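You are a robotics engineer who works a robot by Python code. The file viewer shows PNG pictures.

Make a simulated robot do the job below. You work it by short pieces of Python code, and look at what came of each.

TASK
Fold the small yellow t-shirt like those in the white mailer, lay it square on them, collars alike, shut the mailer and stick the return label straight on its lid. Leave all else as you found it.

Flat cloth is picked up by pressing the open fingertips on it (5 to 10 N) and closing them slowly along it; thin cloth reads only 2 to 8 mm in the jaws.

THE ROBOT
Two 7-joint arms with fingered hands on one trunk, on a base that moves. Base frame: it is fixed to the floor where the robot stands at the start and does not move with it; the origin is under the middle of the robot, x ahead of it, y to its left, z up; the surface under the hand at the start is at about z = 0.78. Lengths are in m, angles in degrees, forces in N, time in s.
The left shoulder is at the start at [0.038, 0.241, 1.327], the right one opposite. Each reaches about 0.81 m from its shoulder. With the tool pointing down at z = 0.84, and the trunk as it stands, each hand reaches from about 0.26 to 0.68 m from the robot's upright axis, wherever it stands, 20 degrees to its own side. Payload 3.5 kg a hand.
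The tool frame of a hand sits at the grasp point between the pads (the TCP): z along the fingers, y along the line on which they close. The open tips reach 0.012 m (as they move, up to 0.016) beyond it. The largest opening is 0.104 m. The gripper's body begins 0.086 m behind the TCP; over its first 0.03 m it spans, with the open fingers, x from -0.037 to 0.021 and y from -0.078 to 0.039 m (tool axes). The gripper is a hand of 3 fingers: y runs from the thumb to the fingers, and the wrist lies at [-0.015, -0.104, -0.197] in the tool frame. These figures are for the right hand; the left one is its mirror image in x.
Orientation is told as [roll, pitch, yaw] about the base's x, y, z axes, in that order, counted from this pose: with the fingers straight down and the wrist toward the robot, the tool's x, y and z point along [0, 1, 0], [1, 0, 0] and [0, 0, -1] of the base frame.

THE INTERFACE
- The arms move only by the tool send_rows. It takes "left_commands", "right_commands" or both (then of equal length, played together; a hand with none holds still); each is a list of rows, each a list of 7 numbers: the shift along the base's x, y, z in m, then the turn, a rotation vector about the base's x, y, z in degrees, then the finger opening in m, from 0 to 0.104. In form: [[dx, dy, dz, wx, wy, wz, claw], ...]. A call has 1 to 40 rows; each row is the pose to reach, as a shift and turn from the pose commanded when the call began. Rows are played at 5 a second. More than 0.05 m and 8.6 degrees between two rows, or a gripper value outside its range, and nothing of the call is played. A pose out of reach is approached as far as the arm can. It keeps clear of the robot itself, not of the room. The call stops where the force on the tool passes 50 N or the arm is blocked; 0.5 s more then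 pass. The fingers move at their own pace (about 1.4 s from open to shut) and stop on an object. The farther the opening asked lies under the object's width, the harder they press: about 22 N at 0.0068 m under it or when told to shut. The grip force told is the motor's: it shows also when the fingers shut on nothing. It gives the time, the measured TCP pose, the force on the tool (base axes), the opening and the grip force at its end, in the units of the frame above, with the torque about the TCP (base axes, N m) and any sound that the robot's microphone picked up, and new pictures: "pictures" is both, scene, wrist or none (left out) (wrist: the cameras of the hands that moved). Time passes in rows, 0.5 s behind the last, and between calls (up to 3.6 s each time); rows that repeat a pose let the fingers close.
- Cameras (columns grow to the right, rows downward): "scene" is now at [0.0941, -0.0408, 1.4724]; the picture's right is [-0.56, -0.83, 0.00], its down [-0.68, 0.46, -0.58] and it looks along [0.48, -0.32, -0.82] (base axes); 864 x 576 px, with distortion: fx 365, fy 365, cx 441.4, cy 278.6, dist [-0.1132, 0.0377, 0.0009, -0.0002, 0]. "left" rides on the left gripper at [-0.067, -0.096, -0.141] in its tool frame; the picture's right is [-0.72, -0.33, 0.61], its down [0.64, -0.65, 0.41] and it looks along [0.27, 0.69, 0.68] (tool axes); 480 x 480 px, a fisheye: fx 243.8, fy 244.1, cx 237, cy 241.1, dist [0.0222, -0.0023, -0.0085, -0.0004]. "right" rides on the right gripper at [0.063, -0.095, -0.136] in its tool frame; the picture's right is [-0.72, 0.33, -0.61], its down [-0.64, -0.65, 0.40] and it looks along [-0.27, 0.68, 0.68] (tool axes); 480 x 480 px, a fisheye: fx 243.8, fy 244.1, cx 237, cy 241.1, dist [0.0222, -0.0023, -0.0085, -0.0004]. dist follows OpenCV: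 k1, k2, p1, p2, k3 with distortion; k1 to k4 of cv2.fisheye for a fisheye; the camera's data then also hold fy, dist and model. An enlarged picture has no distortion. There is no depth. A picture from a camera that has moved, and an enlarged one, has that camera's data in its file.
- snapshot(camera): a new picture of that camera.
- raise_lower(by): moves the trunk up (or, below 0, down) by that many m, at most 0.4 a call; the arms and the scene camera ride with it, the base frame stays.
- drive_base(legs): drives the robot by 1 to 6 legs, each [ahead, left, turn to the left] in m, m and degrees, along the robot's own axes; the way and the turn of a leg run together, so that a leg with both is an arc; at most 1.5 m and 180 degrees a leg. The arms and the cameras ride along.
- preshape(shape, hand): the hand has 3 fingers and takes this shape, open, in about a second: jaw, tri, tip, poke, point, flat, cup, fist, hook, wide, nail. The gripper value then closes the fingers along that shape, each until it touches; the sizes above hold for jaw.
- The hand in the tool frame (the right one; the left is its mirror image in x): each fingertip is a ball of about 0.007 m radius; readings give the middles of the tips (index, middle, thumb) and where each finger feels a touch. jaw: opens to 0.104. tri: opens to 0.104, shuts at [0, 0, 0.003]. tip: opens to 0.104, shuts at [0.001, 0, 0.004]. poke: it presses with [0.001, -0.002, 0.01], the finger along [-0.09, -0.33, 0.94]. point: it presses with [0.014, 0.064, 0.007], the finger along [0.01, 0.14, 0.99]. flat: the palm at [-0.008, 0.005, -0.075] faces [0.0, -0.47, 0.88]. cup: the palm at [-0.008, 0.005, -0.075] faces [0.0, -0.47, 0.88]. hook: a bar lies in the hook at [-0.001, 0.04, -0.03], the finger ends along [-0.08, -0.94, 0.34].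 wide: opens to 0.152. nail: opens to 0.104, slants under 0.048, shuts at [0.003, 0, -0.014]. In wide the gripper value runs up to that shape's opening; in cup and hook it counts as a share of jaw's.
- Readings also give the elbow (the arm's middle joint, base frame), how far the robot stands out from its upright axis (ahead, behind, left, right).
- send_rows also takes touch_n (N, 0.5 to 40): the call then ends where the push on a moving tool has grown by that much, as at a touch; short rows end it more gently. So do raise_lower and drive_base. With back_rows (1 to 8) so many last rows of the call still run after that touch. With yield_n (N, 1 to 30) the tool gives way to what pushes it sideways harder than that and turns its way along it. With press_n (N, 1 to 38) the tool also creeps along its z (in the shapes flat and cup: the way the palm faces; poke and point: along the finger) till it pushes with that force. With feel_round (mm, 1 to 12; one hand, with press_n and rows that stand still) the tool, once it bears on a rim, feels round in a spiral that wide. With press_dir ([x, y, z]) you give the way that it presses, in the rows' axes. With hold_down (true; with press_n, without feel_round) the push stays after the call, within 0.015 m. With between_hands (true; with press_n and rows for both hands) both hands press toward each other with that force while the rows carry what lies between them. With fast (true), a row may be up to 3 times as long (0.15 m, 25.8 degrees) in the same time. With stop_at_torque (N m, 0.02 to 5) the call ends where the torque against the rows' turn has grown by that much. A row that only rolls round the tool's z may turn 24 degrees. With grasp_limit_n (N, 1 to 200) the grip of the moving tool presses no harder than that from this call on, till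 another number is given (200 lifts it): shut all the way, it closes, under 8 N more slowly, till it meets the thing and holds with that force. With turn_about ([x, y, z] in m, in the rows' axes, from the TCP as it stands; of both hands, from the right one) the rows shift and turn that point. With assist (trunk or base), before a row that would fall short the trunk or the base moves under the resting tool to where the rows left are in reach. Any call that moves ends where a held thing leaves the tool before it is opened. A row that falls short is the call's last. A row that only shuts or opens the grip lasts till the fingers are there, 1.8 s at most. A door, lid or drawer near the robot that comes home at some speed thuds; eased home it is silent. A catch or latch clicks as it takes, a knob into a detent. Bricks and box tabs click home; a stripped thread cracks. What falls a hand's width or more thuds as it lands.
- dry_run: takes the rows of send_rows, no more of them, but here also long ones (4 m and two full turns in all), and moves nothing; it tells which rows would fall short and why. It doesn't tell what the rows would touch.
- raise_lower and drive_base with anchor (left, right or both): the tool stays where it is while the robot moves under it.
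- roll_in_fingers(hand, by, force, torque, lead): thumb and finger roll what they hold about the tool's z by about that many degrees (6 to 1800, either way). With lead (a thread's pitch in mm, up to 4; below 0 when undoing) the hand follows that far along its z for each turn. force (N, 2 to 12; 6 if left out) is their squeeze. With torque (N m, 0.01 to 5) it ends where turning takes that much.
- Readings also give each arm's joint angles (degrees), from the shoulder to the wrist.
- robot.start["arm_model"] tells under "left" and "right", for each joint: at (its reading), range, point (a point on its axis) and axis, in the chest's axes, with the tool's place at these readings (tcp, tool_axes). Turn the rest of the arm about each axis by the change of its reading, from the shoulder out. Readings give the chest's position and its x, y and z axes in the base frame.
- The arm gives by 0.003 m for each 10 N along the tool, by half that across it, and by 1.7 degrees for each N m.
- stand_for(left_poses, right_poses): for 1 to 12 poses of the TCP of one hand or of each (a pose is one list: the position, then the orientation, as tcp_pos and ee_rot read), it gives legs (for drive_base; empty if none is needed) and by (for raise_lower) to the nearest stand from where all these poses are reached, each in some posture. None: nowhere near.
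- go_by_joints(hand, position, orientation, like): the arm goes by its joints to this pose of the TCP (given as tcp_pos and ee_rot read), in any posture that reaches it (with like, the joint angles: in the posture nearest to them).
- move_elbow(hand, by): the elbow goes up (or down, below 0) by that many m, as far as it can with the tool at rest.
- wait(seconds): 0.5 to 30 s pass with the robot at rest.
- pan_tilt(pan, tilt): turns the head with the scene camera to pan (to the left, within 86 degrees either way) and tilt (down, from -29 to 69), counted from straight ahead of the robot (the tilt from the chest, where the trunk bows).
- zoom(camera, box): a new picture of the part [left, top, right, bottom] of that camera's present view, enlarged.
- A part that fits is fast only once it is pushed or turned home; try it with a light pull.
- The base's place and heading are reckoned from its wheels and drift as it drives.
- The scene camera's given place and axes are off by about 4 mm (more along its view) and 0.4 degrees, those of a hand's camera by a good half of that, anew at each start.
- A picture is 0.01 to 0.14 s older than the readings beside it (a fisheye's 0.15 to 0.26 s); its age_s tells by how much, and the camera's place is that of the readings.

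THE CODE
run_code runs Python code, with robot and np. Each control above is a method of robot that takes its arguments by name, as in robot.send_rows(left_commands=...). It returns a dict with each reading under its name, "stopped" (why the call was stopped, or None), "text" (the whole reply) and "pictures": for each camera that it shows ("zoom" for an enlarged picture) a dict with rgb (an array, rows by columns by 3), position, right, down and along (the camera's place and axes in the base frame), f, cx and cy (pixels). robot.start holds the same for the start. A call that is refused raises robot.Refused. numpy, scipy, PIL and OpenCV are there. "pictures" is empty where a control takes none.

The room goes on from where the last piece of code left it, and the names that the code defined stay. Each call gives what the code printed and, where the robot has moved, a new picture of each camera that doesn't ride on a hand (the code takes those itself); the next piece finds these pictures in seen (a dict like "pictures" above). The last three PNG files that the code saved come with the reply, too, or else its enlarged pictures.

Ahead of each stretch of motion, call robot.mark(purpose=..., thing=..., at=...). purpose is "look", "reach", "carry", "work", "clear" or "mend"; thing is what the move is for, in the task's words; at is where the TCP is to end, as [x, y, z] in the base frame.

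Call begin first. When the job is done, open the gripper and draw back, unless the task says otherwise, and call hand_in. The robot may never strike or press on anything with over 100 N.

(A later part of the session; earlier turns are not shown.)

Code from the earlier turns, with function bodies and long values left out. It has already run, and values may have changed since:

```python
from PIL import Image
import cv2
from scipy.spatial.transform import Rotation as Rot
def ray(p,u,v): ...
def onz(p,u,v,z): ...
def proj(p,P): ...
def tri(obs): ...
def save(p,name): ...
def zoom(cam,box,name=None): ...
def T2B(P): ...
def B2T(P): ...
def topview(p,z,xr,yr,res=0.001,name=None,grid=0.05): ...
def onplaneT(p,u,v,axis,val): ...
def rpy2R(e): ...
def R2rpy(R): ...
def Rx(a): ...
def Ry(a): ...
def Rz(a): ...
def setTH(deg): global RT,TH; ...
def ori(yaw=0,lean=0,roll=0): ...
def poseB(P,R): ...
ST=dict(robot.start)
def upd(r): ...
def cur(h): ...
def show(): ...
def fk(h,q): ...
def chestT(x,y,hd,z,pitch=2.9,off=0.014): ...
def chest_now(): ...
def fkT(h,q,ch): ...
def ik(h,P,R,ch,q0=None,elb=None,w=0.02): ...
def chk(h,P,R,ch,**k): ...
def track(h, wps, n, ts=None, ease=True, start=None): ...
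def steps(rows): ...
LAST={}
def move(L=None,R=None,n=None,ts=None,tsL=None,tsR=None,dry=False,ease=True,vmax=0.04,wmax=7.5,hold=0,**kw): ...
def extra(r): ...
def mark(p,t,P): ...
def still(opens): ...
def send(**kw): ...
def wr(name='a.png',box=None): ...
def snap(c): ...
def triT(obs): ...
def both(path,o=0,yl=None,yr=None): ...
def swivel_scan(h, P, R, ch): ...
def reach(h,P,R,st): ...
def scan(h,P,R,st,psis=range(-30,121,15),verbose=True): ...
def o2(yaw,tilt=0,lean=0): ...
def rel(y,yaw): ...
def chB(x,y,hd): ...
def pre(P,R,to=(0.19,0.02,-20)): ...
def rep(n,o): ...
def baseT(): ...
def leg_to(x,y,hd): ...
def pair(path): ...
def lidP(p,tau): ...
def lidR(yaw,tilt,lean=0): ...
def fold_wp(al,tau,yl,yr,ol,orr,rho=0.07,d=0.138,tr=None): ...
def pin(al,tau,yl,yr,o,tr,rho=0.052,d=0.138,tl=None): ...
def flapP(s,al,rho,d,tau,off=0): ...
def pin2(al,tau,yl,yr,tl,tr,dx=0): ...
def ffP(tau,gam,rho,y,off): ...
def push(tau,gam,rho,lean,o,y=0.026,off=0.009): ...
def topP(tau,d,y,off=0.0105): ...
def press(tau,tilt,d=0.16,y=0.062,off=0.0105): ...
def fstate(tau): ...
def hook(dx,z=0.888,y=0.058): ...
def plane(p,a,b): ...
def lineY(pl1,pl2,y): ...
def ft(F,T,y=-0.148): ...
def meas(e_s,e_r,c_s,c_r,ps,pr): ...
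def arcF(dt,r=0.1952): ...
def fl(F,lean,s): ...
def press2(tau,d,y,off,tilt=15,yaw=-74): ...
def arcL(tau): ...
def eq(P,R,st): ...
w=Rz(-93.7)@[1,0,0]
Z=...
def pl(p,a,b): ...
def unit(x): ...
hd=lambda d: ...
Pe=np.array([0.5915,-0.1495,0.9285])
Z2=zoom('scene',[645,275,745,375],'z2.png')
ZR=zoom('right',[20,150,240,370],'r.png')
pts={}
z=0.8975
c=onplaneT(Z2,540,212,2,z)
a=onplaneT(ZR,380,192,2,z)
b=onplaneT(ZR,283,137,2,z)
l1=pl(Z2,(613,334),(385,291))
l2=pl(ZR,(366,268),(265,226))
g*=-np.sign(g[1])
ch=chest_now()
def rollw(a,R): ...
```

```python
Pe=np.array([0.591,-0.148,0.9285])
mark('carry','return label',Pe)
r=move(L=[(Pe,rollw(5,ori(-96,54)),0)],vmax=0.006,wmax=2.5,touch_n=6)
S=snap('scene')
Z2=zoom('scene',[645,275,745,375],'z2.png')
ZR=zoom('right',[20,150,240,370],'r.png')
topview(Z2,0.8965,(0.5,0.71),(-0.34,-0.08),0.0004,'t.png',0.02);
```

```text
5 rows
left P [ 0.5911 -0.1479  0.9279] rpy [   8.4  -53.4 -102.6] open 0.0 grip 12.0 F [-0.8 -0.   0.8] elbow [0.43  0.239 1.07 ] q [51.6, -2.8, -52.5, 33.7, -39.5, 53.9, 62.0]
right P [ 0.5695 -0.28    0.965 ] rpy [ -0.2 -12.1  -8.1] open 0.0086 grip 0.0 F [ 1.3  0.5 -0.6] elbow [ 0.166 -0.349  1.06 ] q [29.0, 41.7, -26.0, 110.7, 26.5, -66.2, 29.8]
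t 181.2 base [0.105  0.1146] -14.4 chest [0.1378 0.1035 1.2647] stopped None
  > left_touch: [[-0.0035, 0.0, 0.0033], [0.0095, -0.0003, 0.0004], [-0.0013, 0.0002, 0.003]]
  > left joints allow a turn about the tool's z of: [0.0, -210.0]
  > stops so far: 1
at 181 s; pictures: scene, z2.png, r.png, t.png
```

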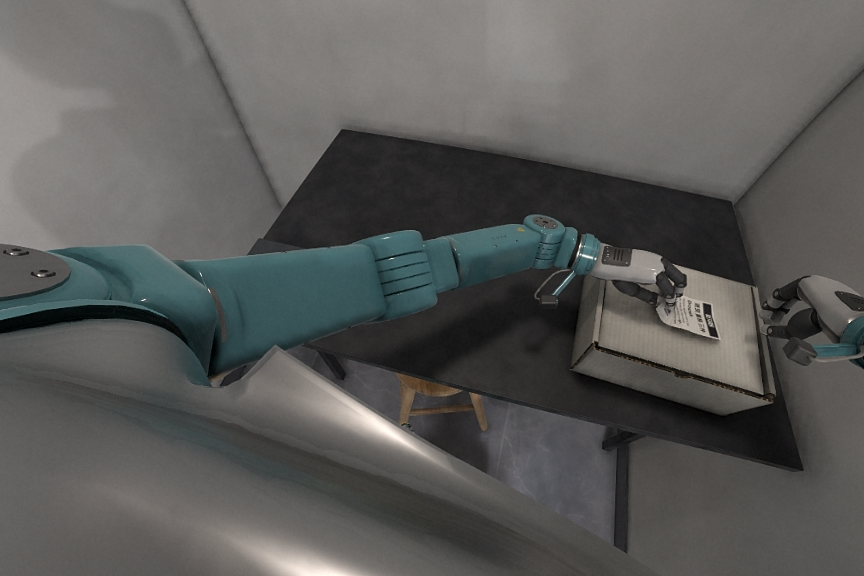

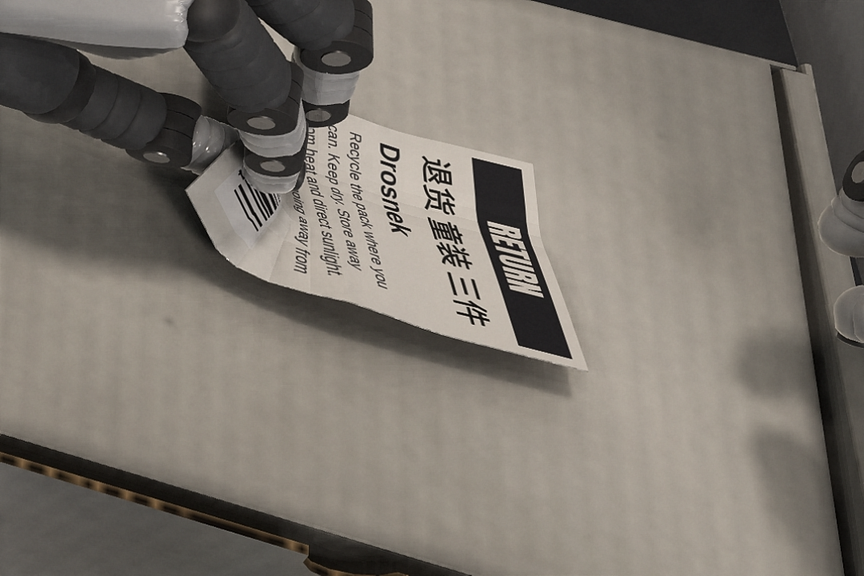

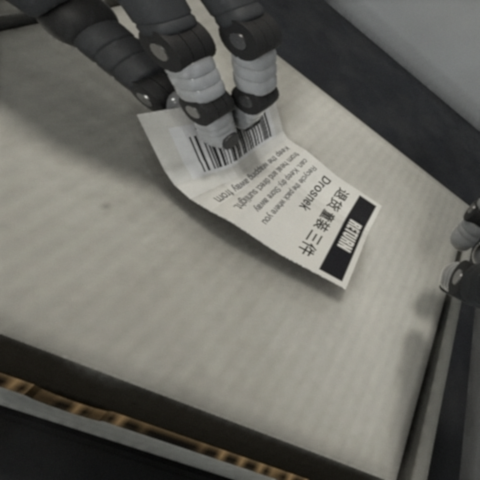

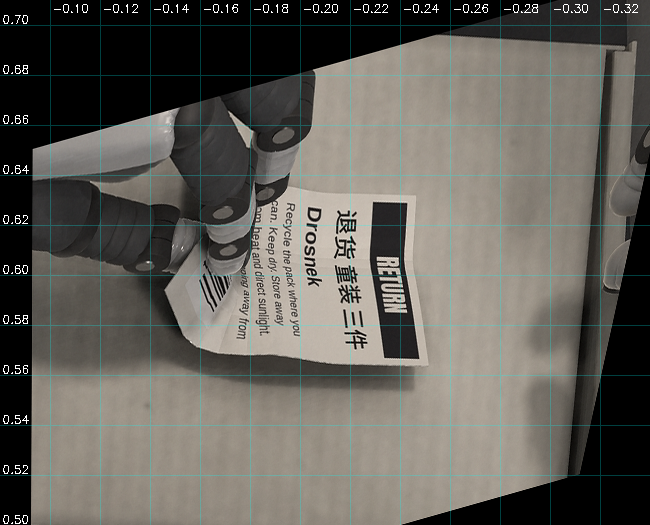

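```python
pts={}
for nm,obs in [('FR',[(Z2,588,371),(ZR,345,289)]),('FL',[(Z2,533,163),(ZR,381,206)]),('NR',[(Z2,186,190),(ZR,137,115)]),('barFL',[(Z2,523,169),(ZR,376,207)]),('barNL',[(Z2,471,157),(ZR,359,195)]),('barFR',[(Z2,573,359),(ZR,342,281)]),('barNR',[(Z2,518,345),(ZR,320,268)])]:
    X,res=triT(obs);pts[nm]=X
    print(nm,X,res)
z=0.8975
a=onplaneT(Z2,533,163,2,z);b=onplaneT(Z2,420,137,2,z);c=onplaneT(Z2,541,236,2,z)
print(a,b,c,hd(a-b),hd(a-c))
print('right edge',hd(pts['FR']-pts['NR']),'far edge',hd(pts['FL']-pts['FR']),'bar near edge',hd(pts['barNL']-pts['barNR']),'bar far',hd(pts['barFL']-pts['barFR']))
ch=chest_now()
for P,R in [((0.598,-0.228,0.897),ori(-4,5)),((0.598,-0.228,0.897),ori(-4,5,-10))]:
    o=scan('right',P,R,ch,verbose=False);print([(a[0],round(a[1][1],3)) for a in o])
    d=move(R=[(np.array(P)+[0,-0.008,0.03],R,0.02),(P,R,0.02)],dry=True)
```

```text
FR [ 0.5568 -0.2437  0.9068] [0.0001 0.0001]
FL [ 0.6314 -0.2459  0.8972] [0.0002 0.0002]
NR [ 0.5725 -0.1305  0.9261] [0.0002 0.0002]
barFL [ 0.6288 -0.2432  0.8964] [0.0003 0.0003]
barNL [ 0.6291 -0.2287  0.8968] [0. 0.]
barFR [ 0.56   -0.2405  0.9066] [0.0002 0.0002]
barNR [ 0.5614 -0.2274  0.9054] [0.0003 0.0003]
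[ 0.6314 -0.2458  0.8975] [ 0.6318 -0.2143  0.8975] [ 0.6055 -0.2443  0.8975] -90.85056345585214 -3.1937541998861807
right edge -97.8584975445244 far edge -1.6516589046419814 bar near edge -1.0713556795248071 bar far -2.164839197068616
[(-30, np.float64(-0.078)), (-15, np.float64(-0.119)), (0, np.float64(-0.167)), (15, np.float64(-0.217)), (30, np.float64(-0.265)), (45, np.float64(-0.308)), (60, np.float64(-0.342)), (75, np.float64(-0.366)), (90, np.float64(-0.378)), (105, np.float64(-0.377)), (120, np.float64(-0.363))]
3 rows every row is in reach
right fingertips at the last pose, as now bent (base frame): [[0.289, -0.581, 0.894], [0.277, -0.592, 0.895], [0.27, -0.568, 0.893]]
[(-30, np.float64(-0.072)), (-15, np.float64(-0.105)), (0, np.float64(-0.156)), (15, np.float64(-0.207)), (30, np.float64(-0.256)), (45, np.float64(-0.298)), (60, np.float64(-0.332)), (75, np.float64(-0.355)), (90, np.float64(-0.366)), (105, np.float64(-0.363)), (120, np.float64(-0.347))]
3 rows every row is in reach
right fingertips at the last pose, as now bent (base frame): [[0.289, -0.581, 0.893], [0.276, -0.592, 0.897], [0.269, -0.569, 0.893]]
at 181 s; pictures: scene
```

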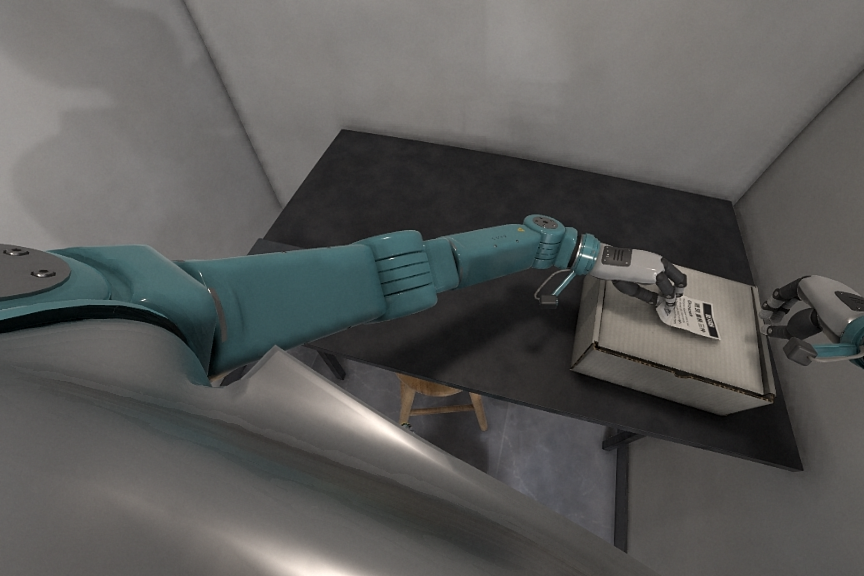

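```python
Pp=np.array([0.613,-0.226,0.916]);Rp=ori(-4,3)
Rw=[((0.603,-0.24,0.94),ori(-5,5),0.012),(Pp,Rp,0.012)]
d=move(R=Rw,dry=True,vmax=0.022)
if 'every row' in d['text']:
    mark('work','return label',Pp-[0,0,0.01])
    r=move(R=Rw,vmax=0.022)
    F0=B2T(ST['right_wrist_force'])
    r=move(R=[(Pp-[0,0,0.015],Rp,0.012)],n=7,ease=False,touch_n=4.5)
    S=snap('scene')
    Z2=zoom('scene',[560,235,800,425],'z2.png')
    ZR=zoom('right',[90,170,330,410],'r.png')
    ZL=zoom('left',[150,150,450,450],'l.png')
```

```text
5 rows every row is in reach
right fingertips at the last pose, as now bent (base frame): [[0.301, -0.589, 0.912], [0.289, -0.601, 0.913], [0.282, -0.577, 0.912]]
5 rows
left P [ 0.5911 -0.148   0.928 ] rpy [   8.3  -53.4 -102.6] open 0.0 grip 11.9 F [-0.6 -0.3  0.3] elbow [0.43  0.239 1.07 ] q [51.6, -2.8, -52.5, 33.7, -39.5, 53.9, 62.0]
right P [ 0.6128 -0.2259  0.9161] rpy [ 0.4 -2.8 -3.9] open 0.0129 grip 0.0 F [0.4 0.1 0.2] elbow [ 0.233 -0.306  1.052] q [39.2, 29.2, -35.0, 93.3, 27.5, -69.0, 23.8]
t 182.7 base [0.105  0.1146] -14.4 chest [0.1378 0.1035 1.2647] stopped None
  > left_touch: [[-0.0048, -0.0004, 0.0036], [0.0088, -0.0007, 0.0016], [-0.0033, -0.0013, 0.0027]]
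  > right joints allow a turn about the tool's z of: [120.0, -100.0]
  > stops so far: 1
7 rows
left P [ 0.591  -0.1479  0.9281] rpy [   8.4  -53.4 -102.6] open 0.0 grip 12.4 F [-1.2 -0.3  0.3] elbow [0.43  0.239 1.07 ] q [51.6, -2.8, -52.5, 33.7, -39.5, 53.9, 62.0]
right P [ 0.6132 -0.2259  0.9107] rpy [-0.1 -3.1 -3.9] open 0.0132 grip 0.1 F [-0.2 -0.1  0.7] elbow [ 0.232 -0.304  1.05 ] q [38.8, 28.9, -35.2, 92.8, 26.6, -68.1, 23.9]
t 184.2 base [0.105  0.1146] -14.4 chest [0.1377 0.1035 1.2646] stopped stopped in row 5 (right hand): the force on the tool changed by as much as was asked; the commanded pose now lies on the row's line, as far along as the tool got
  > left_touch: [[-0.0054, -0.0015, 0.0025], [0.0102, -0.0007, 0.0008], [-0.0033, -0.0006, 0.003]]
  > right_touch: [-, -, [0.0039, -0.017, 0.0124]]
  > right joints allow a turn about the tool's z of: [120.0, -90.0]
  > stops so far: 1
at 184 s; pictures: scene, z2.png, r.png, l.png
```

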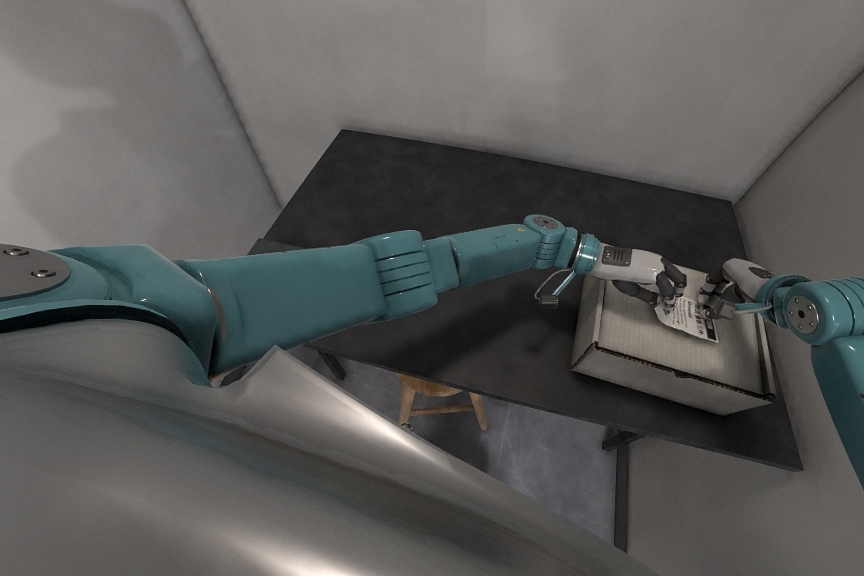

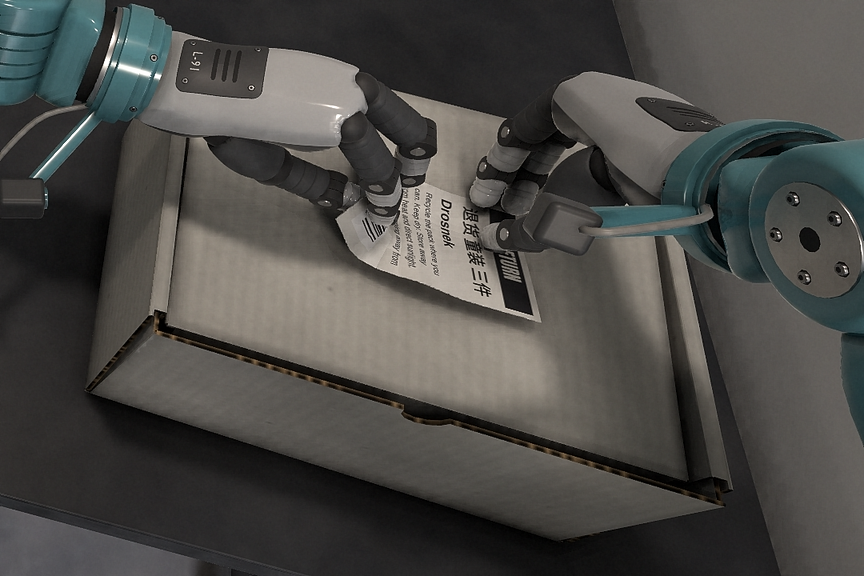

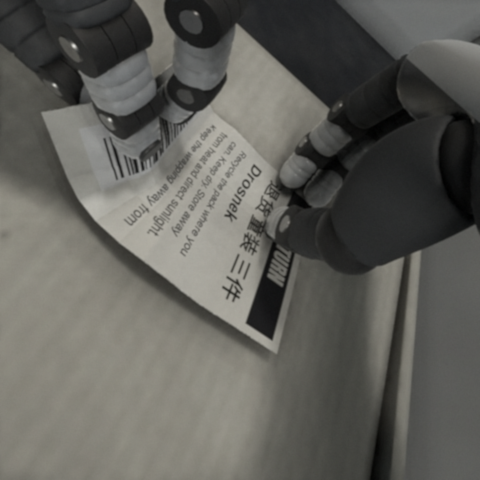

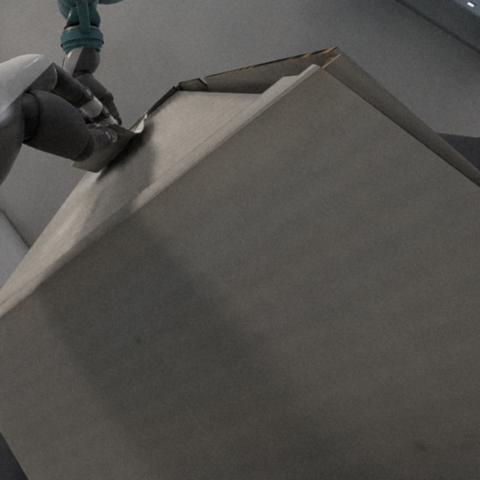

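```python
ZA=zoom('scene',[570,320,630,370],'a.png')
ZB=zoom('scene',[725,355,790,415],'b.png')
print(onplaneT(Z2,166,324,1,-0.0535),onplaneT(Z2,690,483,1,-0.3075))
print(onplaneT(Z,118,403,1,-0.0535),onplaneT(Z,652,564,1,-0.3075))
print(LAST['r']['text'])
```

```text
[ 0.5033 -0.0535  0.893 ] [ 0.4882 -0.3075  0.8914]
[ 0.5061 -0.0535  0.8905] [ 0.49   -0.3075  0.8915]
time_s: 184.2
left_tcp_pos: [0.3278, -0.5135, 0.9281]
left_ee_rot: [8.4, -53.4, -146.0]
left_wrist_force: [-1.1, 0.6, 0.3]
left_torque: [-0.01, -0.07, 0.17]
left_opening: 0.0
left_finger_force: 12.4
left_shape: jaw
left_fingertips: [[-0.0069, 0.0034, 0.0035], [0.0106, 0.0047, 0.003], [-0.0011, -0.0051, 0.0021]]
left_touch: [[-0.0054, -0.0015, 0.0025], [0.0102, -0.0007, 0.0008], [-0.0033, -0.0006, 0.003]]
left_joint angles: [51.6, -2.8, -52.5, 33.7, -39.5, 53.9, 62.0]
left_elbow: [0.477, -0.122, 1.07]
right_tcp_pos: [0.2903, -0.5855, 0.9107]
right_ee_rot: [-0.1, -3.1, -47.3]
right_wrist_force: [-0.2, 0.1, 0.7]
right_torque: [-0.02, -0.04, 0.0]
right_opening: 0.0132
right_finger_force: 0.1
right_shape: jaw
right_fingertips: [[0.0064, 0.0129, 0.0044], [-0.0114, 0.0132, 0.0035], [0.0009, -0.0135, 0.0031]]
right_touch: [-, -, [0.0039, -0.017, 0.0124]]
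right_joint angles: [38.8, 28.9, -35.2, 92.8, 26.6, -68.1, 23.9]
right_elbow: [-0.04, -0.38, 1.05]
right joints allow a turn about the tool's z of: [120.0, -90.0]
trunk travel left (down, up): [-0.359, 0.395]
robot x, y, heading: [0.155, 0.0111, -57.8]
stands out: [0.63, 0.24, 0.3, 0.45]
chest position: [0.1712, -0.0194, 1.2646]
chest axes: [[0.5341, -0.8411, -0.0851], [0.8442, 0.536, 0.0], [0.0456, -0.0718, 0.9964]]
head pan, tilt: [30.0, 56.1]
stops so far: 1
stopped in row 5 (right hand): the force on the tool changed by as much as was asked; the commanded pose now lies on the row's line, as far along as the tool got
at 184 s; pictures: a.png, b.png
```

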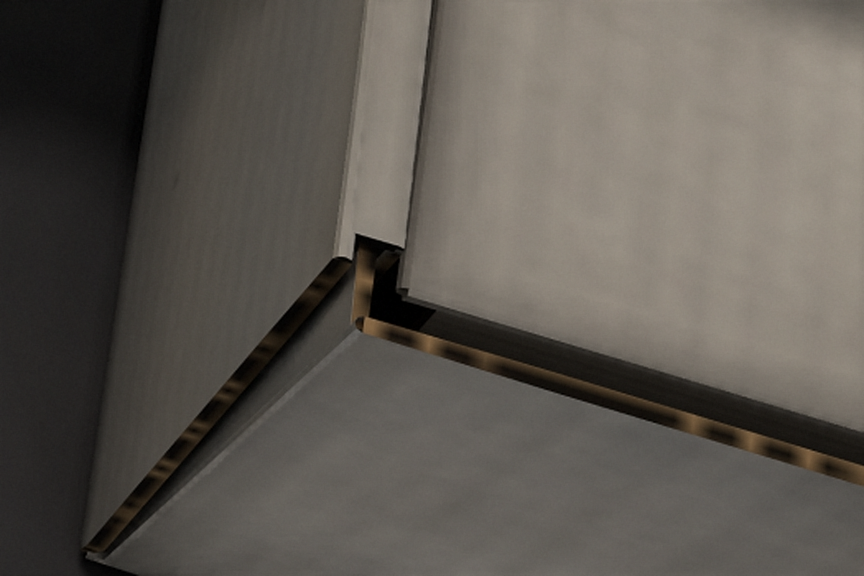

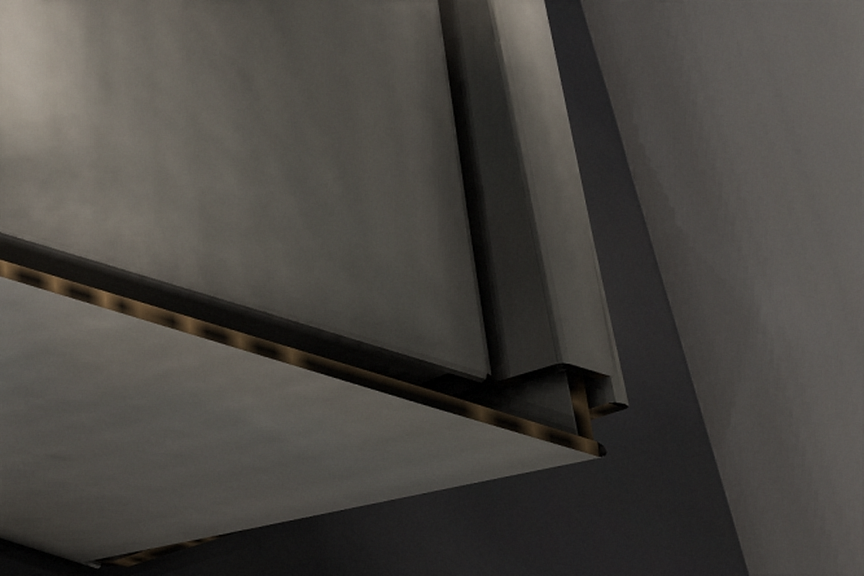

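```python
PR,RR=cur('right');P0,R0=cur('left')
Lw=[(P0+[0,0.001,0.002],R0,0.014),(P0+[0.0,0.018,0.003],R0,0.02),(P0+[0.002,0.04,0.008],ori(-90,48),0.02),((0.61,-0.088,0.935),ori(-76,30),0.012)]
d=move(L=Lw,ts=[0.25,0.45,0.62,1.0],n=13,dry=True)
if 'every row' in d['text']:
    mark('work','return label',PR)
    r=send(right_commands=still([0.012]*5),press_n=5,hold_down=True)
    mark('clear','return label',Lw[-1][0])
    r=move(L=Lw,ts=[0.25,0.45,0.62,1.0],n=13)
    S=snap('scene')
    Z2=zoom('scene',[630,265,750,375],'z2.png')
    ZR=zoom('right',[60,130,330,400],'r.png')
    topview(Z2,0.8965,(0.5,0.71),(-0.34,-0.08),0.0004,'t.png',0.02);
```

```text
13 rows every row is in reach
left fingertips at the last pose, as now bent (base frame): [[0.374, -0.483, 0.934], [0.389, -0.494, 0.935], [0.383, -0.48, 0.931]]
left P [ 0.5909 -0.1478  0.9282] rpy [   8.4  -53.4 -102.7] open 0.0 grip 12.1 F [-1.1 -0.3  0.3] elbow [0.43  0.239 1.07 ] q [51.6, -2.8, -52.5, 33.7, -39.5, 53.9, 62.0]
right P [ 0.6135 -0.2261  0.9101] rpy [ 0.  -3.1 -3.9] open 0.0149 grip 0.1 F [-0.4  0.1  3.1] elbow [ 0.232 -0.304  1.05 ] q [38.8, 28.9, -35.2, 92.6, 26.6, -67.9, 23.8]
t 185.5 base [0.105  0.1146] -14.4 chest [0.1376 0.1037 1.2647] stopped None
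  > left_mean force: [-1.13, 0.55, 0.56]
  > left_touch: [[-0.0055, -0.0009, 0.003], [0.0103, 0.0005, 0.0028], [-0.0023, -0.0014, 0.0028]]
  > right_mean force: [-0.28, 0.56, 3.74]
  > right_still pressing with: 5
  > right_touch: [-, -, [0.004, -0.0165, 0.0112]]
  > right joints allow a turn about the tool's z of: [120.0, -90.0]
  > stops so far: 1
13 rows
left P [ 0.6101 -0.0883  0.9355] rpy [  0.  -30.1 -75.8] open 0.0122 grip 0.0 F [-1.6 -0.3 -0.1] elbow [0.506 0.34  1.176] q [79.2, 20.3, -107.8, 80.8, -37.7, -4.1, 117.2]
right P [ 0.6136 -0.2261  0.9093] rpy [ 0.  -3.1 -3.9] open 0.0125 grip 0.2 F [0.1 0.4 4.2] elbow [ 0.232 -0.304  1.05 ] q [38.7, 28.8, -35.2, 92.5, 26.6, -67.6, 23.8]
t 189.2 base [0.105  0.1146] -14.4 chest [0.1374 0.1038 1.2649] stopped None
  > right_still pressing with: 5
  > right_touch: [-, [-0.0064, 0.0115, 0.0123], [0.0044, -0.0166, 0.0115]]
  > left joints allow a turn about the tool's z of: [80.0, -190.0]
  > stops so far: 1
at 189 s; pictures: scene, z2.png, r.png, t.png
```

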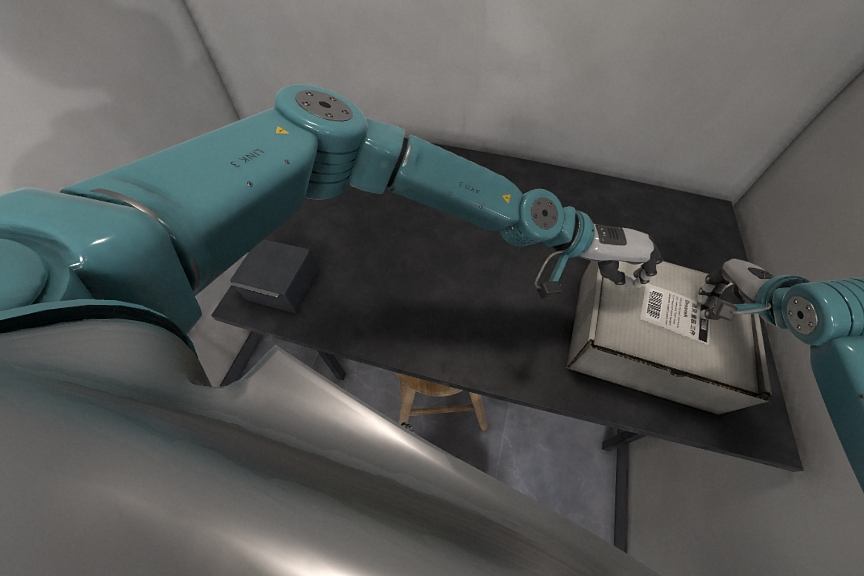

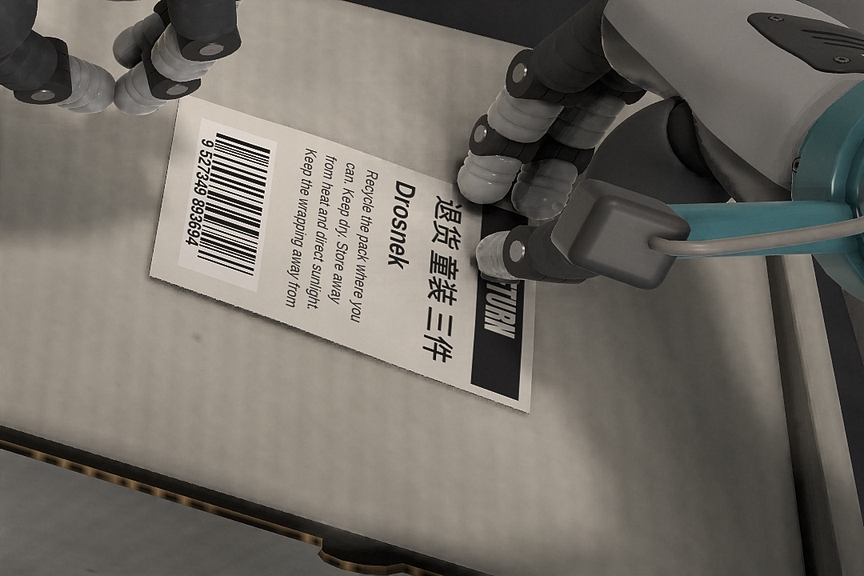

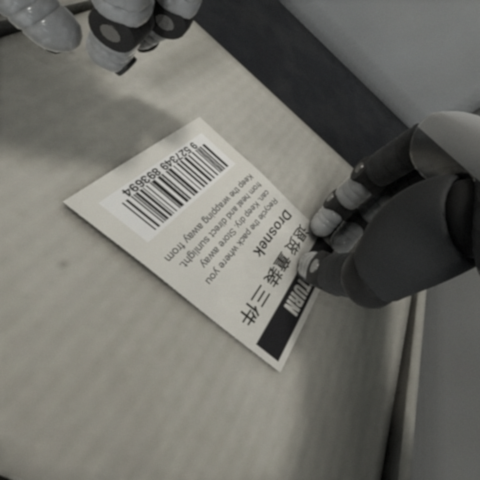

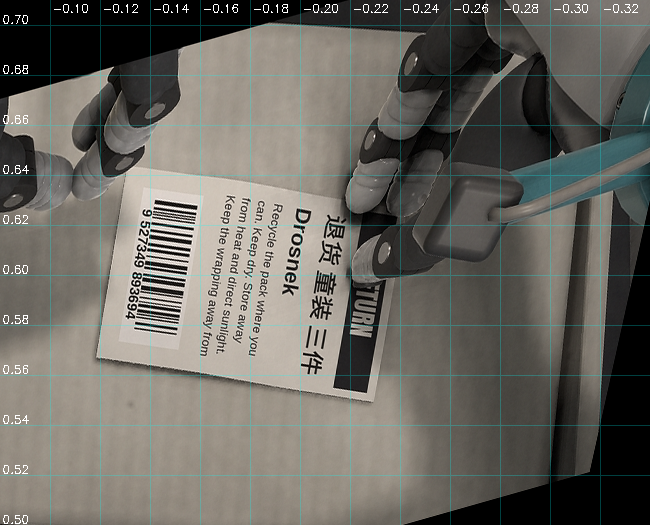

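```python
ZB=zoom('scene',[555,230,795,425],'b.png')
pts={}
for nm,obs in [('FR',[(Z2,528,411),(ZR,279,371)]),('NR',[(Z2,149,275),(ZR,63,203)]),('NL',[(Z2,180,93),(ZR,199,117)])]:
    X,res=triT(obs);pts[nm]=X
    print(nm,X,res)
print('right edge',hd(pts['FR']-pts['NR']),np.linalg.norm(pts['FR']-pts['NR']),'near edge',hd(pts['NL']-pts['NR']),np.linalg.norm(pts['NL']-pts['NR']))
a=onplaneT(Z2,0,431,2,0.899);b=onplaneT(Z2,320,541,2,0.899);print('front rim',a,b,hd(b-a))
a=onplaneT(Z2,766,258,2,0.896);b=onplaneT(Z2,804,574,2,0.893);print('lid right',a,b,hd(a-b))
a=onplaneT(Z2,350,0,2,0.899);b=onplaneT(Z2,528,47,2,0.899);print('hinge',a,b,hd(b-a))
```

```text
FR [ 0.5512 -0.23    0.8946] [0.0003 0.0003]
NR [ 0.5682 -0.1191  0.8949] [0.0001 0.0001]
NL [ 0.6427 -0.1302  0.8971] [0.0003 0.0003]
right edge -98.72168164796958 0.11219554037488663 near edge -8.530464632832562 0.07536741166795109
front rim [ 0.4976 -0.0721  0.899 ] [ 0.4878 -0.1628  0.899 ] -96.17936389017125
lid right [ 0.6286 -0.3113  0.896 ] [ 0.5191 -0.3019  0.893 ] -4.876482153737043
hinge [ 0.6994 -0.189   0.899 ] [ 0.6947 -0.2469  0.899 ] -94.63855568274516
at 189 s; pictures: b.png
```

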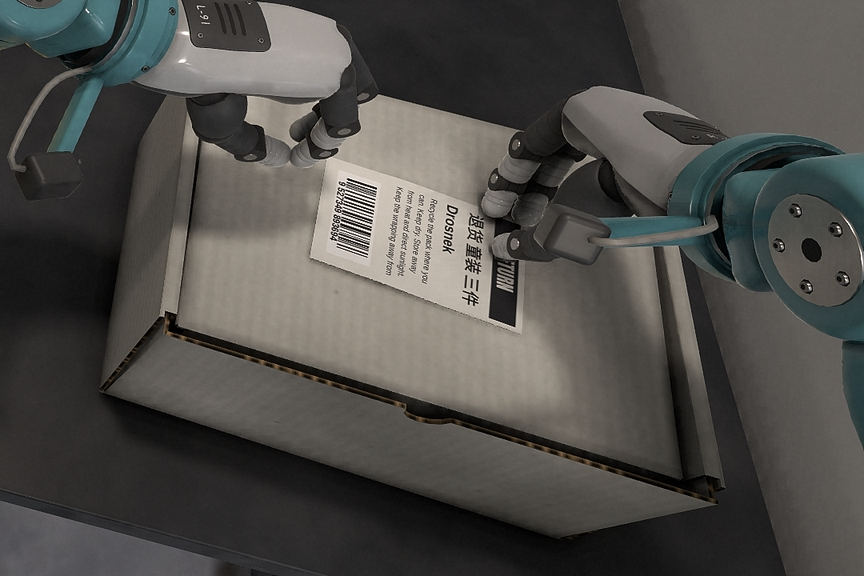

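```python
def lidview(p,xr,yr,res,dz=0):
    xs=np.arange(xr[1],xr[0],-res);ys=np.arange(yr[1],yr[0],-res)
    X,Y=np.meshgrid(xs,ys,indexing='ij')
    Zz=0.8971+0.029*(X-0.6427)+dz
    P=T2B(np.stack([X.ravel(),Y.ravel(),Zz.ravel()],1))
    uv=proj(p,P).reshape(X.shape+(2,)).astype(np.float32)
    return cv2.remap(np.ascontiguousarray(p['rgb']),uv[...,0],uv[...,1],cv2.INTER_CUBIC)
def onlid(p,u,v,dz=0):
    d=B2T(ray(p,u,v));o=B2T(p['position'])
    t=(0.8971+0.029*(o[0]-0.6427)+dz-o[2])/(d[2]-0.029*d[0]);return o+t*d
def edgefit(p,a,b,wd=4,sign=0,n=40):
    g=cv2.GaussianBlur(p['rgb'].astype(np.float32).mean(2),(0,0),0.8)
    a=np.array(a,float);b=np.array(b,float);t=unit(b-a);nn=np.array([-t[1],t[0]])
    ss=np.arange(-wd,wd+.01,0.1);out=[]
    for f in np.linspace(0,1,n):
        c=a+(b-a)*f
        Q=c[None,None]+ss[:,None,None]*nn+np.arange(-2,3)[None,:,None]*t
        val=cv2.remap(g,Q[...,0].astype(np.float32),Q[...,1].astype(np.float32),cv2.INTER_CUBIC).mean(1)
        gr=np.gradient(cv2.GaussianBlur(val[:,None],(0,0),3)[:,0])
        k=np.argmax(gr*sign if sign else abs(gr));out.append(c+ss[k]*nn)
    out=np.array(out);vx,vy,x0,y0=cv2.fitLine(out.astype(np.float32),cv2.DIST_HUBER,0.3,0.01,0.01).ravel()
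    dv=np.array([vx,vy]);c0=np.array([x0,y0])
    res=np.median(abs((out-c0)@[-vy,vx]))
    return c0+dv*((a-c0)@dv),c0+dv*((b-c0)@dv),res
def ehd(nm,p,a,b,dz=0,**k):
    a,b,res=edgefit(p,a,b,**k);A=onlid(p,*a,dz);B=onlid(p,*b,dz);h=(hd(B-A)+45)%90-45
    print(nm,np.round(a,1),np.round(b,1),A,B,'hd %.2f res %.2f'%(h,res));return h
ehd('lid front',ZB,(195,333),(670,475),dz=-0.001,sign=-1)
ehd('lid right',ZB,(659,270),(680,470),dz=-0.001,sign=1)
ehd('hinge',ZB,(385,97),(510,131),dz=-0.001,sign=1)
ehd('label right',ZB,(316,262),(516,331),sign=-1,wd=3)
ehd('label right',Z2,(160,279),(520,408),sign=-1,wd=3)
ehd('bar',Z2,(470,375),(476,285),wd=4)
Image.fromarray(lidview(ZB,(0.46,0.72),(-0.345,-0.02),0.0004)).save('t.png')
```

```text
lid front [195.6 331.1] [669.7 476. ] [ 0.5047 -0.058   0.8921] [ 0.4894 -0.2945  0.8917] hd -3.70 res 0.04
lid right [655.7 270.4] [680.8 469.9] [ 0.6134 -0.31    0.8953] [ 0.4942 -0.3006  0.8918] hd -4.54 res 0.06
hinge [385.3  95.7] [510.8 127.7] [ 0.7012 -0.168   0.8978] [ 0.6963 -0.2422  0.8977] hd -3.79 res 0.04
label right [316.9 259.4] [515.7 331.8] [ 0.568  -0.1232  0.8949] [ 0.5513 -0.2279  0.8945] hd -9.05 res 0.11
label right [160.3 278.2] [519.4 409.6] [ 0.568  -0.1225  0.8949] [ 0.551  -0.2279  0.8944] hd -9.17 res 0.30
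bar [470.9 375.1] [477.1 285.1] [ 0.5592 -0.2148  0.8947] [ 0.5927 -0.2201  0.8957] hd -8.90 res 0.09
at 189 s; pictures: t.png
```

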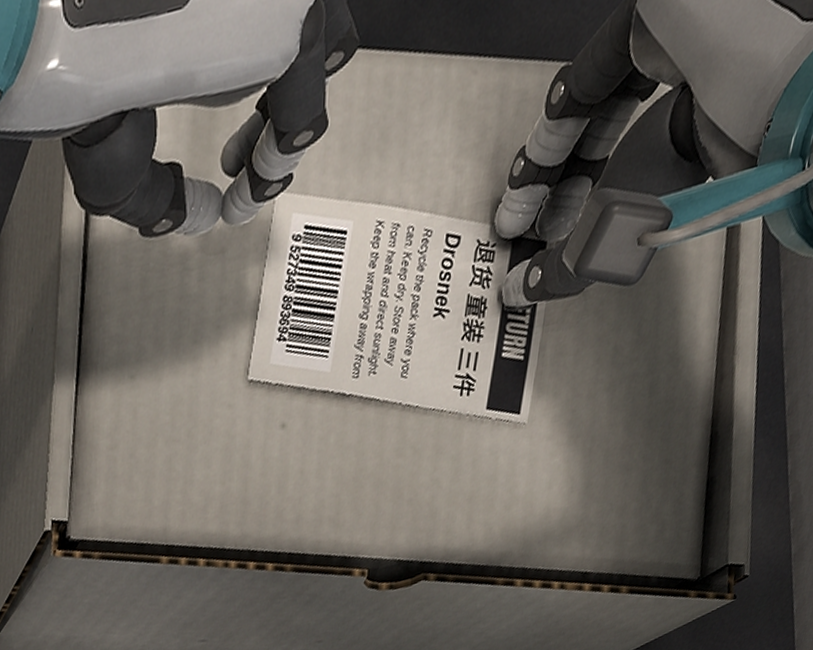

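```python
PR,RR=cur('right')
piv=np.array([0.603,-0.218,PR[2]])
rows=[]
for a in (1.5,3,4.5,6,7,7):
    dP=piv+Rz(a)@(PR-piv)-PR
    rows.append([*map(float,T2B(dP)),0,0,float(a),0.012])
mark('mend','return label',piv+Rz(7)@(PR-piv))
r=send(right_commands=rows,press_n=4,hold_down=True)
Z2=zoom('scene',[630,265,750,375],'z2.png')
ZB=zoom('scene',[555,230,795,425])
ehd('lid front',ZB,(195,331),(670,476),dz=-0.001,sign=-1)
ehd('label right',ZB,(316,261),(516,331),sign=-1,wd=7)
Image.fromarray(lidview(ZB,(0.46,0.72),(-0.345,-0.02),0.0004)).save('t.png')
```

```text
left P [ 0.6097 -0.0882  0.9354] rpy [  0.1 -30.  -75.9] open 0.0112 grip 0.0 F [-1.6 -0.1 -0.2] elbow [0.506 0.34  1.176] q [79.3, 20.3, -107.8, 80.9, -37.6, -4.0, 117.1]
right P [ 0.6149 -0.2245  0.9092] rpy [-0.1 -3.3  3.3] open 0.0139 grip 0.0 F [-0.1  0.9  2.9] elbow [ 0.232 -0.311  1.056] q [39.7, 30.4, -35.8, 90.9, 33.2, -64.4, 15.5]
t 190.9 base [0.105  0.1146] -14.4 chest [0.1377 0.1037 1.2648] stopped None
  > right_still pressing with: 4
  > right_touch: [-, [-0.0077, 0.0109, 0.0125], [0.0031, -0.0169, 0.0113]]
  > right joints allow a turn about the tool's z of: [130.0, -80.0]
  > stops so far: 1
lid front [195.  331.1] [669.9 476.3] [ 0.5046 -0.0578  0.8921] [ 0.4893 -0.2946  0.8917] hd -3.71 res 0.04
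label right [316.2 260.4] [515.5 332.5] [ 0.5672 -0.1228  0.8949] [ 0.5509 -0.2277  0.8944] hd -8.87 res 0.10
at 191 s; pictures: scene, z2.png, t.png
```

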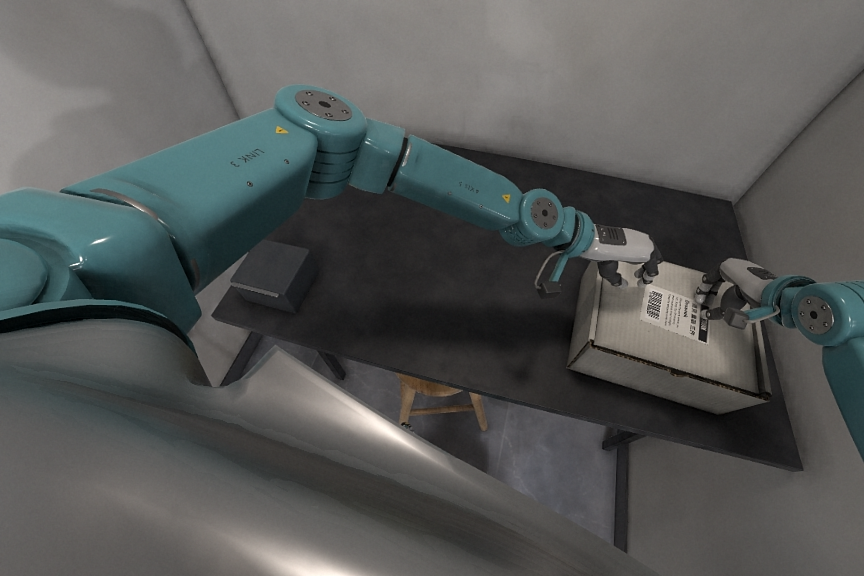

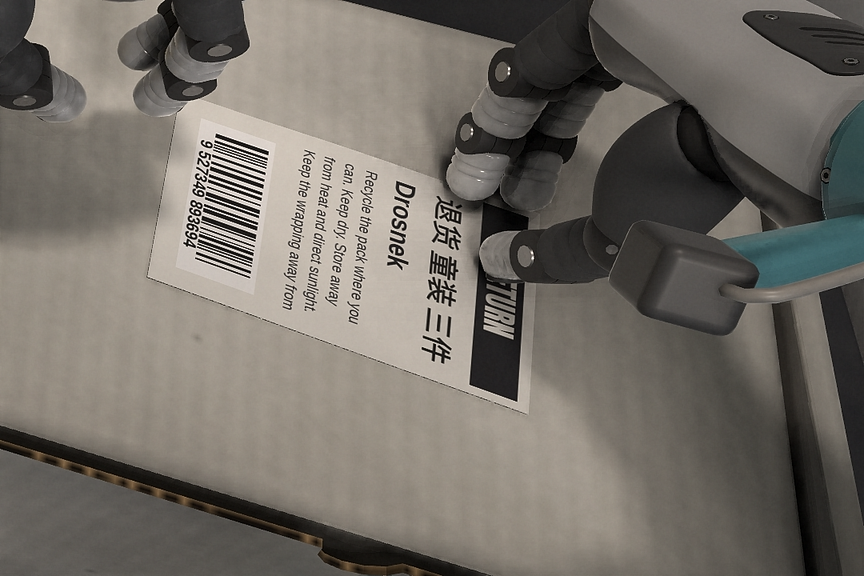

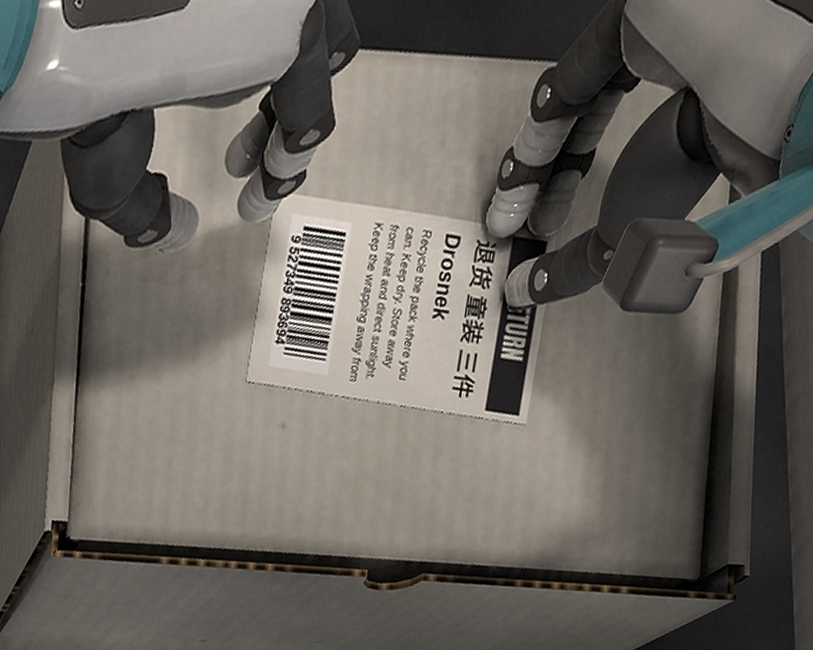

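```python
ZA=zoom('scene',[632,280,692,335],'a.png')
ZR=zoom('right',[60,130,330,400],'r.png')
ZL=snap('left');uv=proj(ZL,T2B(np.array([0.595,-0.16,0.896])))[0];print(uv)
ZL=zoom('left',[uv[0]-70,uv[1]-70,uv[0]+70,uv[1]+70],'l.png')
print(ST['left_fingertips'],ST['right_fingertips'])
```

```text
[297.3559 260.3248]
[[-0.0058, 0.0134, 0.0035], [0.0104, 0.0135, 0.0042], [0.0002, -0.0143, 0.003]] [[0.0064, 0.0129, 0.0044], [-0.011, 0.0133, 0.0043], [0.0006, -0.0151, 0.0026]]
at 191 s; pictures: a.png, r.png, l.png
```

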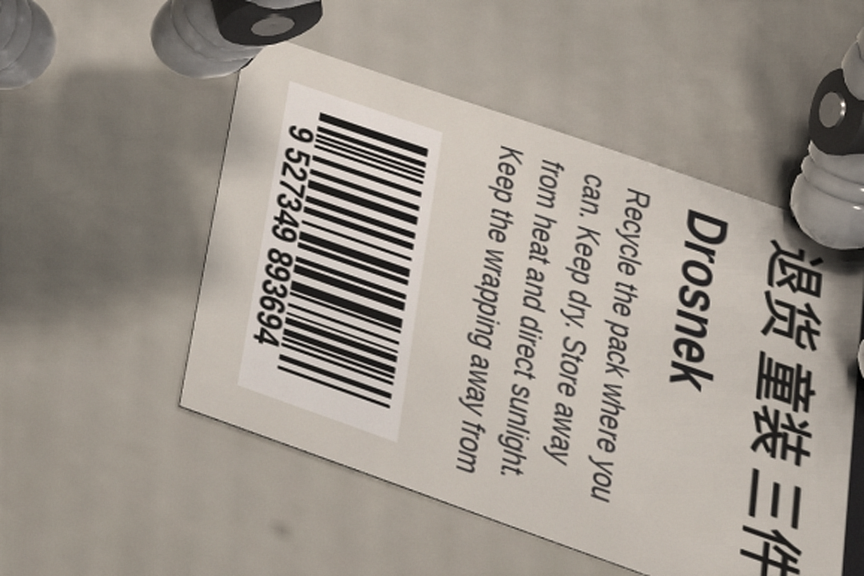

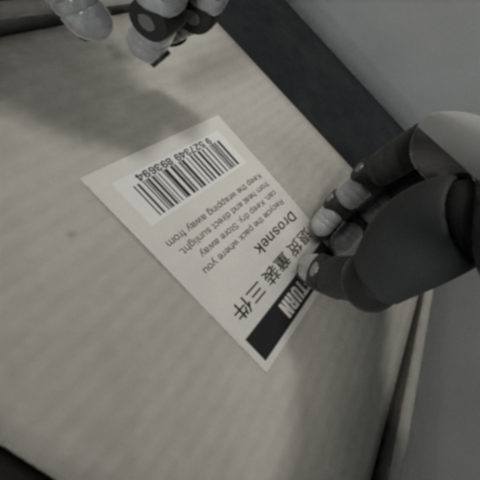

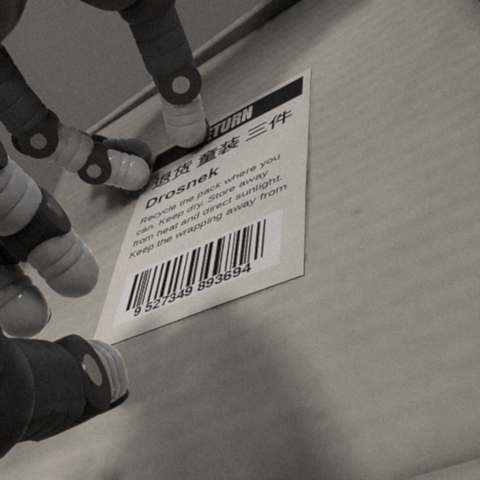

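```python
Pl=np.array([0.627,-0.147,0.918]);Rl=ori(-76,30)
Lw=[((0.623,-0.135,0.928),Rl,0.012),(Pl,Rl,0.012)]
d=move(L=Lw,dry=True,vmax=0.02)
if 'every row' in d['text']:
    mark('work','return label',Pl+[-0.011,0,-0.005])
    r=move(L=Lw,vmax=0.02)
    rows=[[*map(float,T2B(np.array([-s,s*0.1,0]))),0,0,0,0.012] for s in (0,0,0,0.003,0.007,0.011)]
    r=send(left_commands=rows,press_n=3,press_dir=[0,0,-1],hold_down=True)
    ZB=zoom('scene',[555,230,795,425])
    ehd('lid front',ZB,(195,331),(670,476),dz=-0.001,sign=-1)
    ehd('label right',ZB,(316,261),(516,331),sign=-1,wd=7)
    Image.fromarray(lidview(ZB,(0.46,0.72),(-0.345,-0.02),0.0004)).save('t.png')
```

```text
4 rows every row is in reach
left fingertips at the last pose, as now bent (base frame): [[0.343, -0.546, 0.921], [0.357, -0.555, 0.921], [0.36, -0.529, 0.908]]
4 rows
left P [ 0.6272 -0.1473  0.918 ] rpy [ -0. -30. -76.] open 0.0112 grip 0.0 F [-1.9 -0.  -0.2] elbow [0.489 0.275 1.144] q [72.6, 7.5, -99.5, 60.4, -38.9, 4.6, 113.1]
right P [ 0.6147 -0.2247  0.9096] rpy [-0.1 -3.2  3.2] open 0.0116 grip 0.0 F [-0.4  0.2  3.2] elbow [ 0.232 -0.311  1.056] q [39.8, 30.3, -35.9, 90.9, 33.2, -64.6, 15.6]
t 192.0 base [0.105  0.1146] -14.4 chest [0.1375 0.1035 1.2648] stopped None
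  > right_still pressing with: 4
  > right_touch: [-, -, [0.0022, -0.0175, 0.012]]
  > left joints allow a turn about the tool's z of: [40.0, -130.0]
  > stops so far: 1
left P [ 0.6165 -0.1455  0.9148] rpy [  0.  -30.  -75.9] open 0.0125 grip 0.1 F [-0.6 -0.1  2.1] elbow [0.49  0.279 1.146] q [73.2, 8.4, -101.9, 63.7, -38.1, 1.4, 113.8]
right P [ 0.6146 -0.2251  0.9095] rpy [-0.2 -3.2  3.2] open 0.0116 grip 0.0 F [-0.7 -0.7  3.5] elbow [ 0.232 -0.311  1.056] q [39.8, 30.4, -35.8, 90.9, 33.2, -64.5, 15.5]
t 193.8 base [0.105  0.1146] -14.4 chest [0.1374 0.1038 1.2649] stopped None
  > left_still pressing with: 3
  > left_touch: [-, -, [-0.0031, -0.016, 0.0119]]
  > right_still pressing with: 4
  > right_touch: [-, -, [0.003, -0.0175, 0.0117]]
  > left joints allow a turn about the tool's z of: [40.0, -130.0]
  > stops so far: 1
lid front [195. 331.] [670. 476.] [ 0.5046 -0.0579  0.8921] [ 0.4893 -0.2948  0.8917] hd -3.70 res 0.03
label right [316.3 260.2] [515.5 332.3] [ 0.5673 -0.123   0.8949] [ 0.5509 -0.2279  0.8944] hd -8.87 res 0.07
at 194 s; pictures: scene, t.png
```

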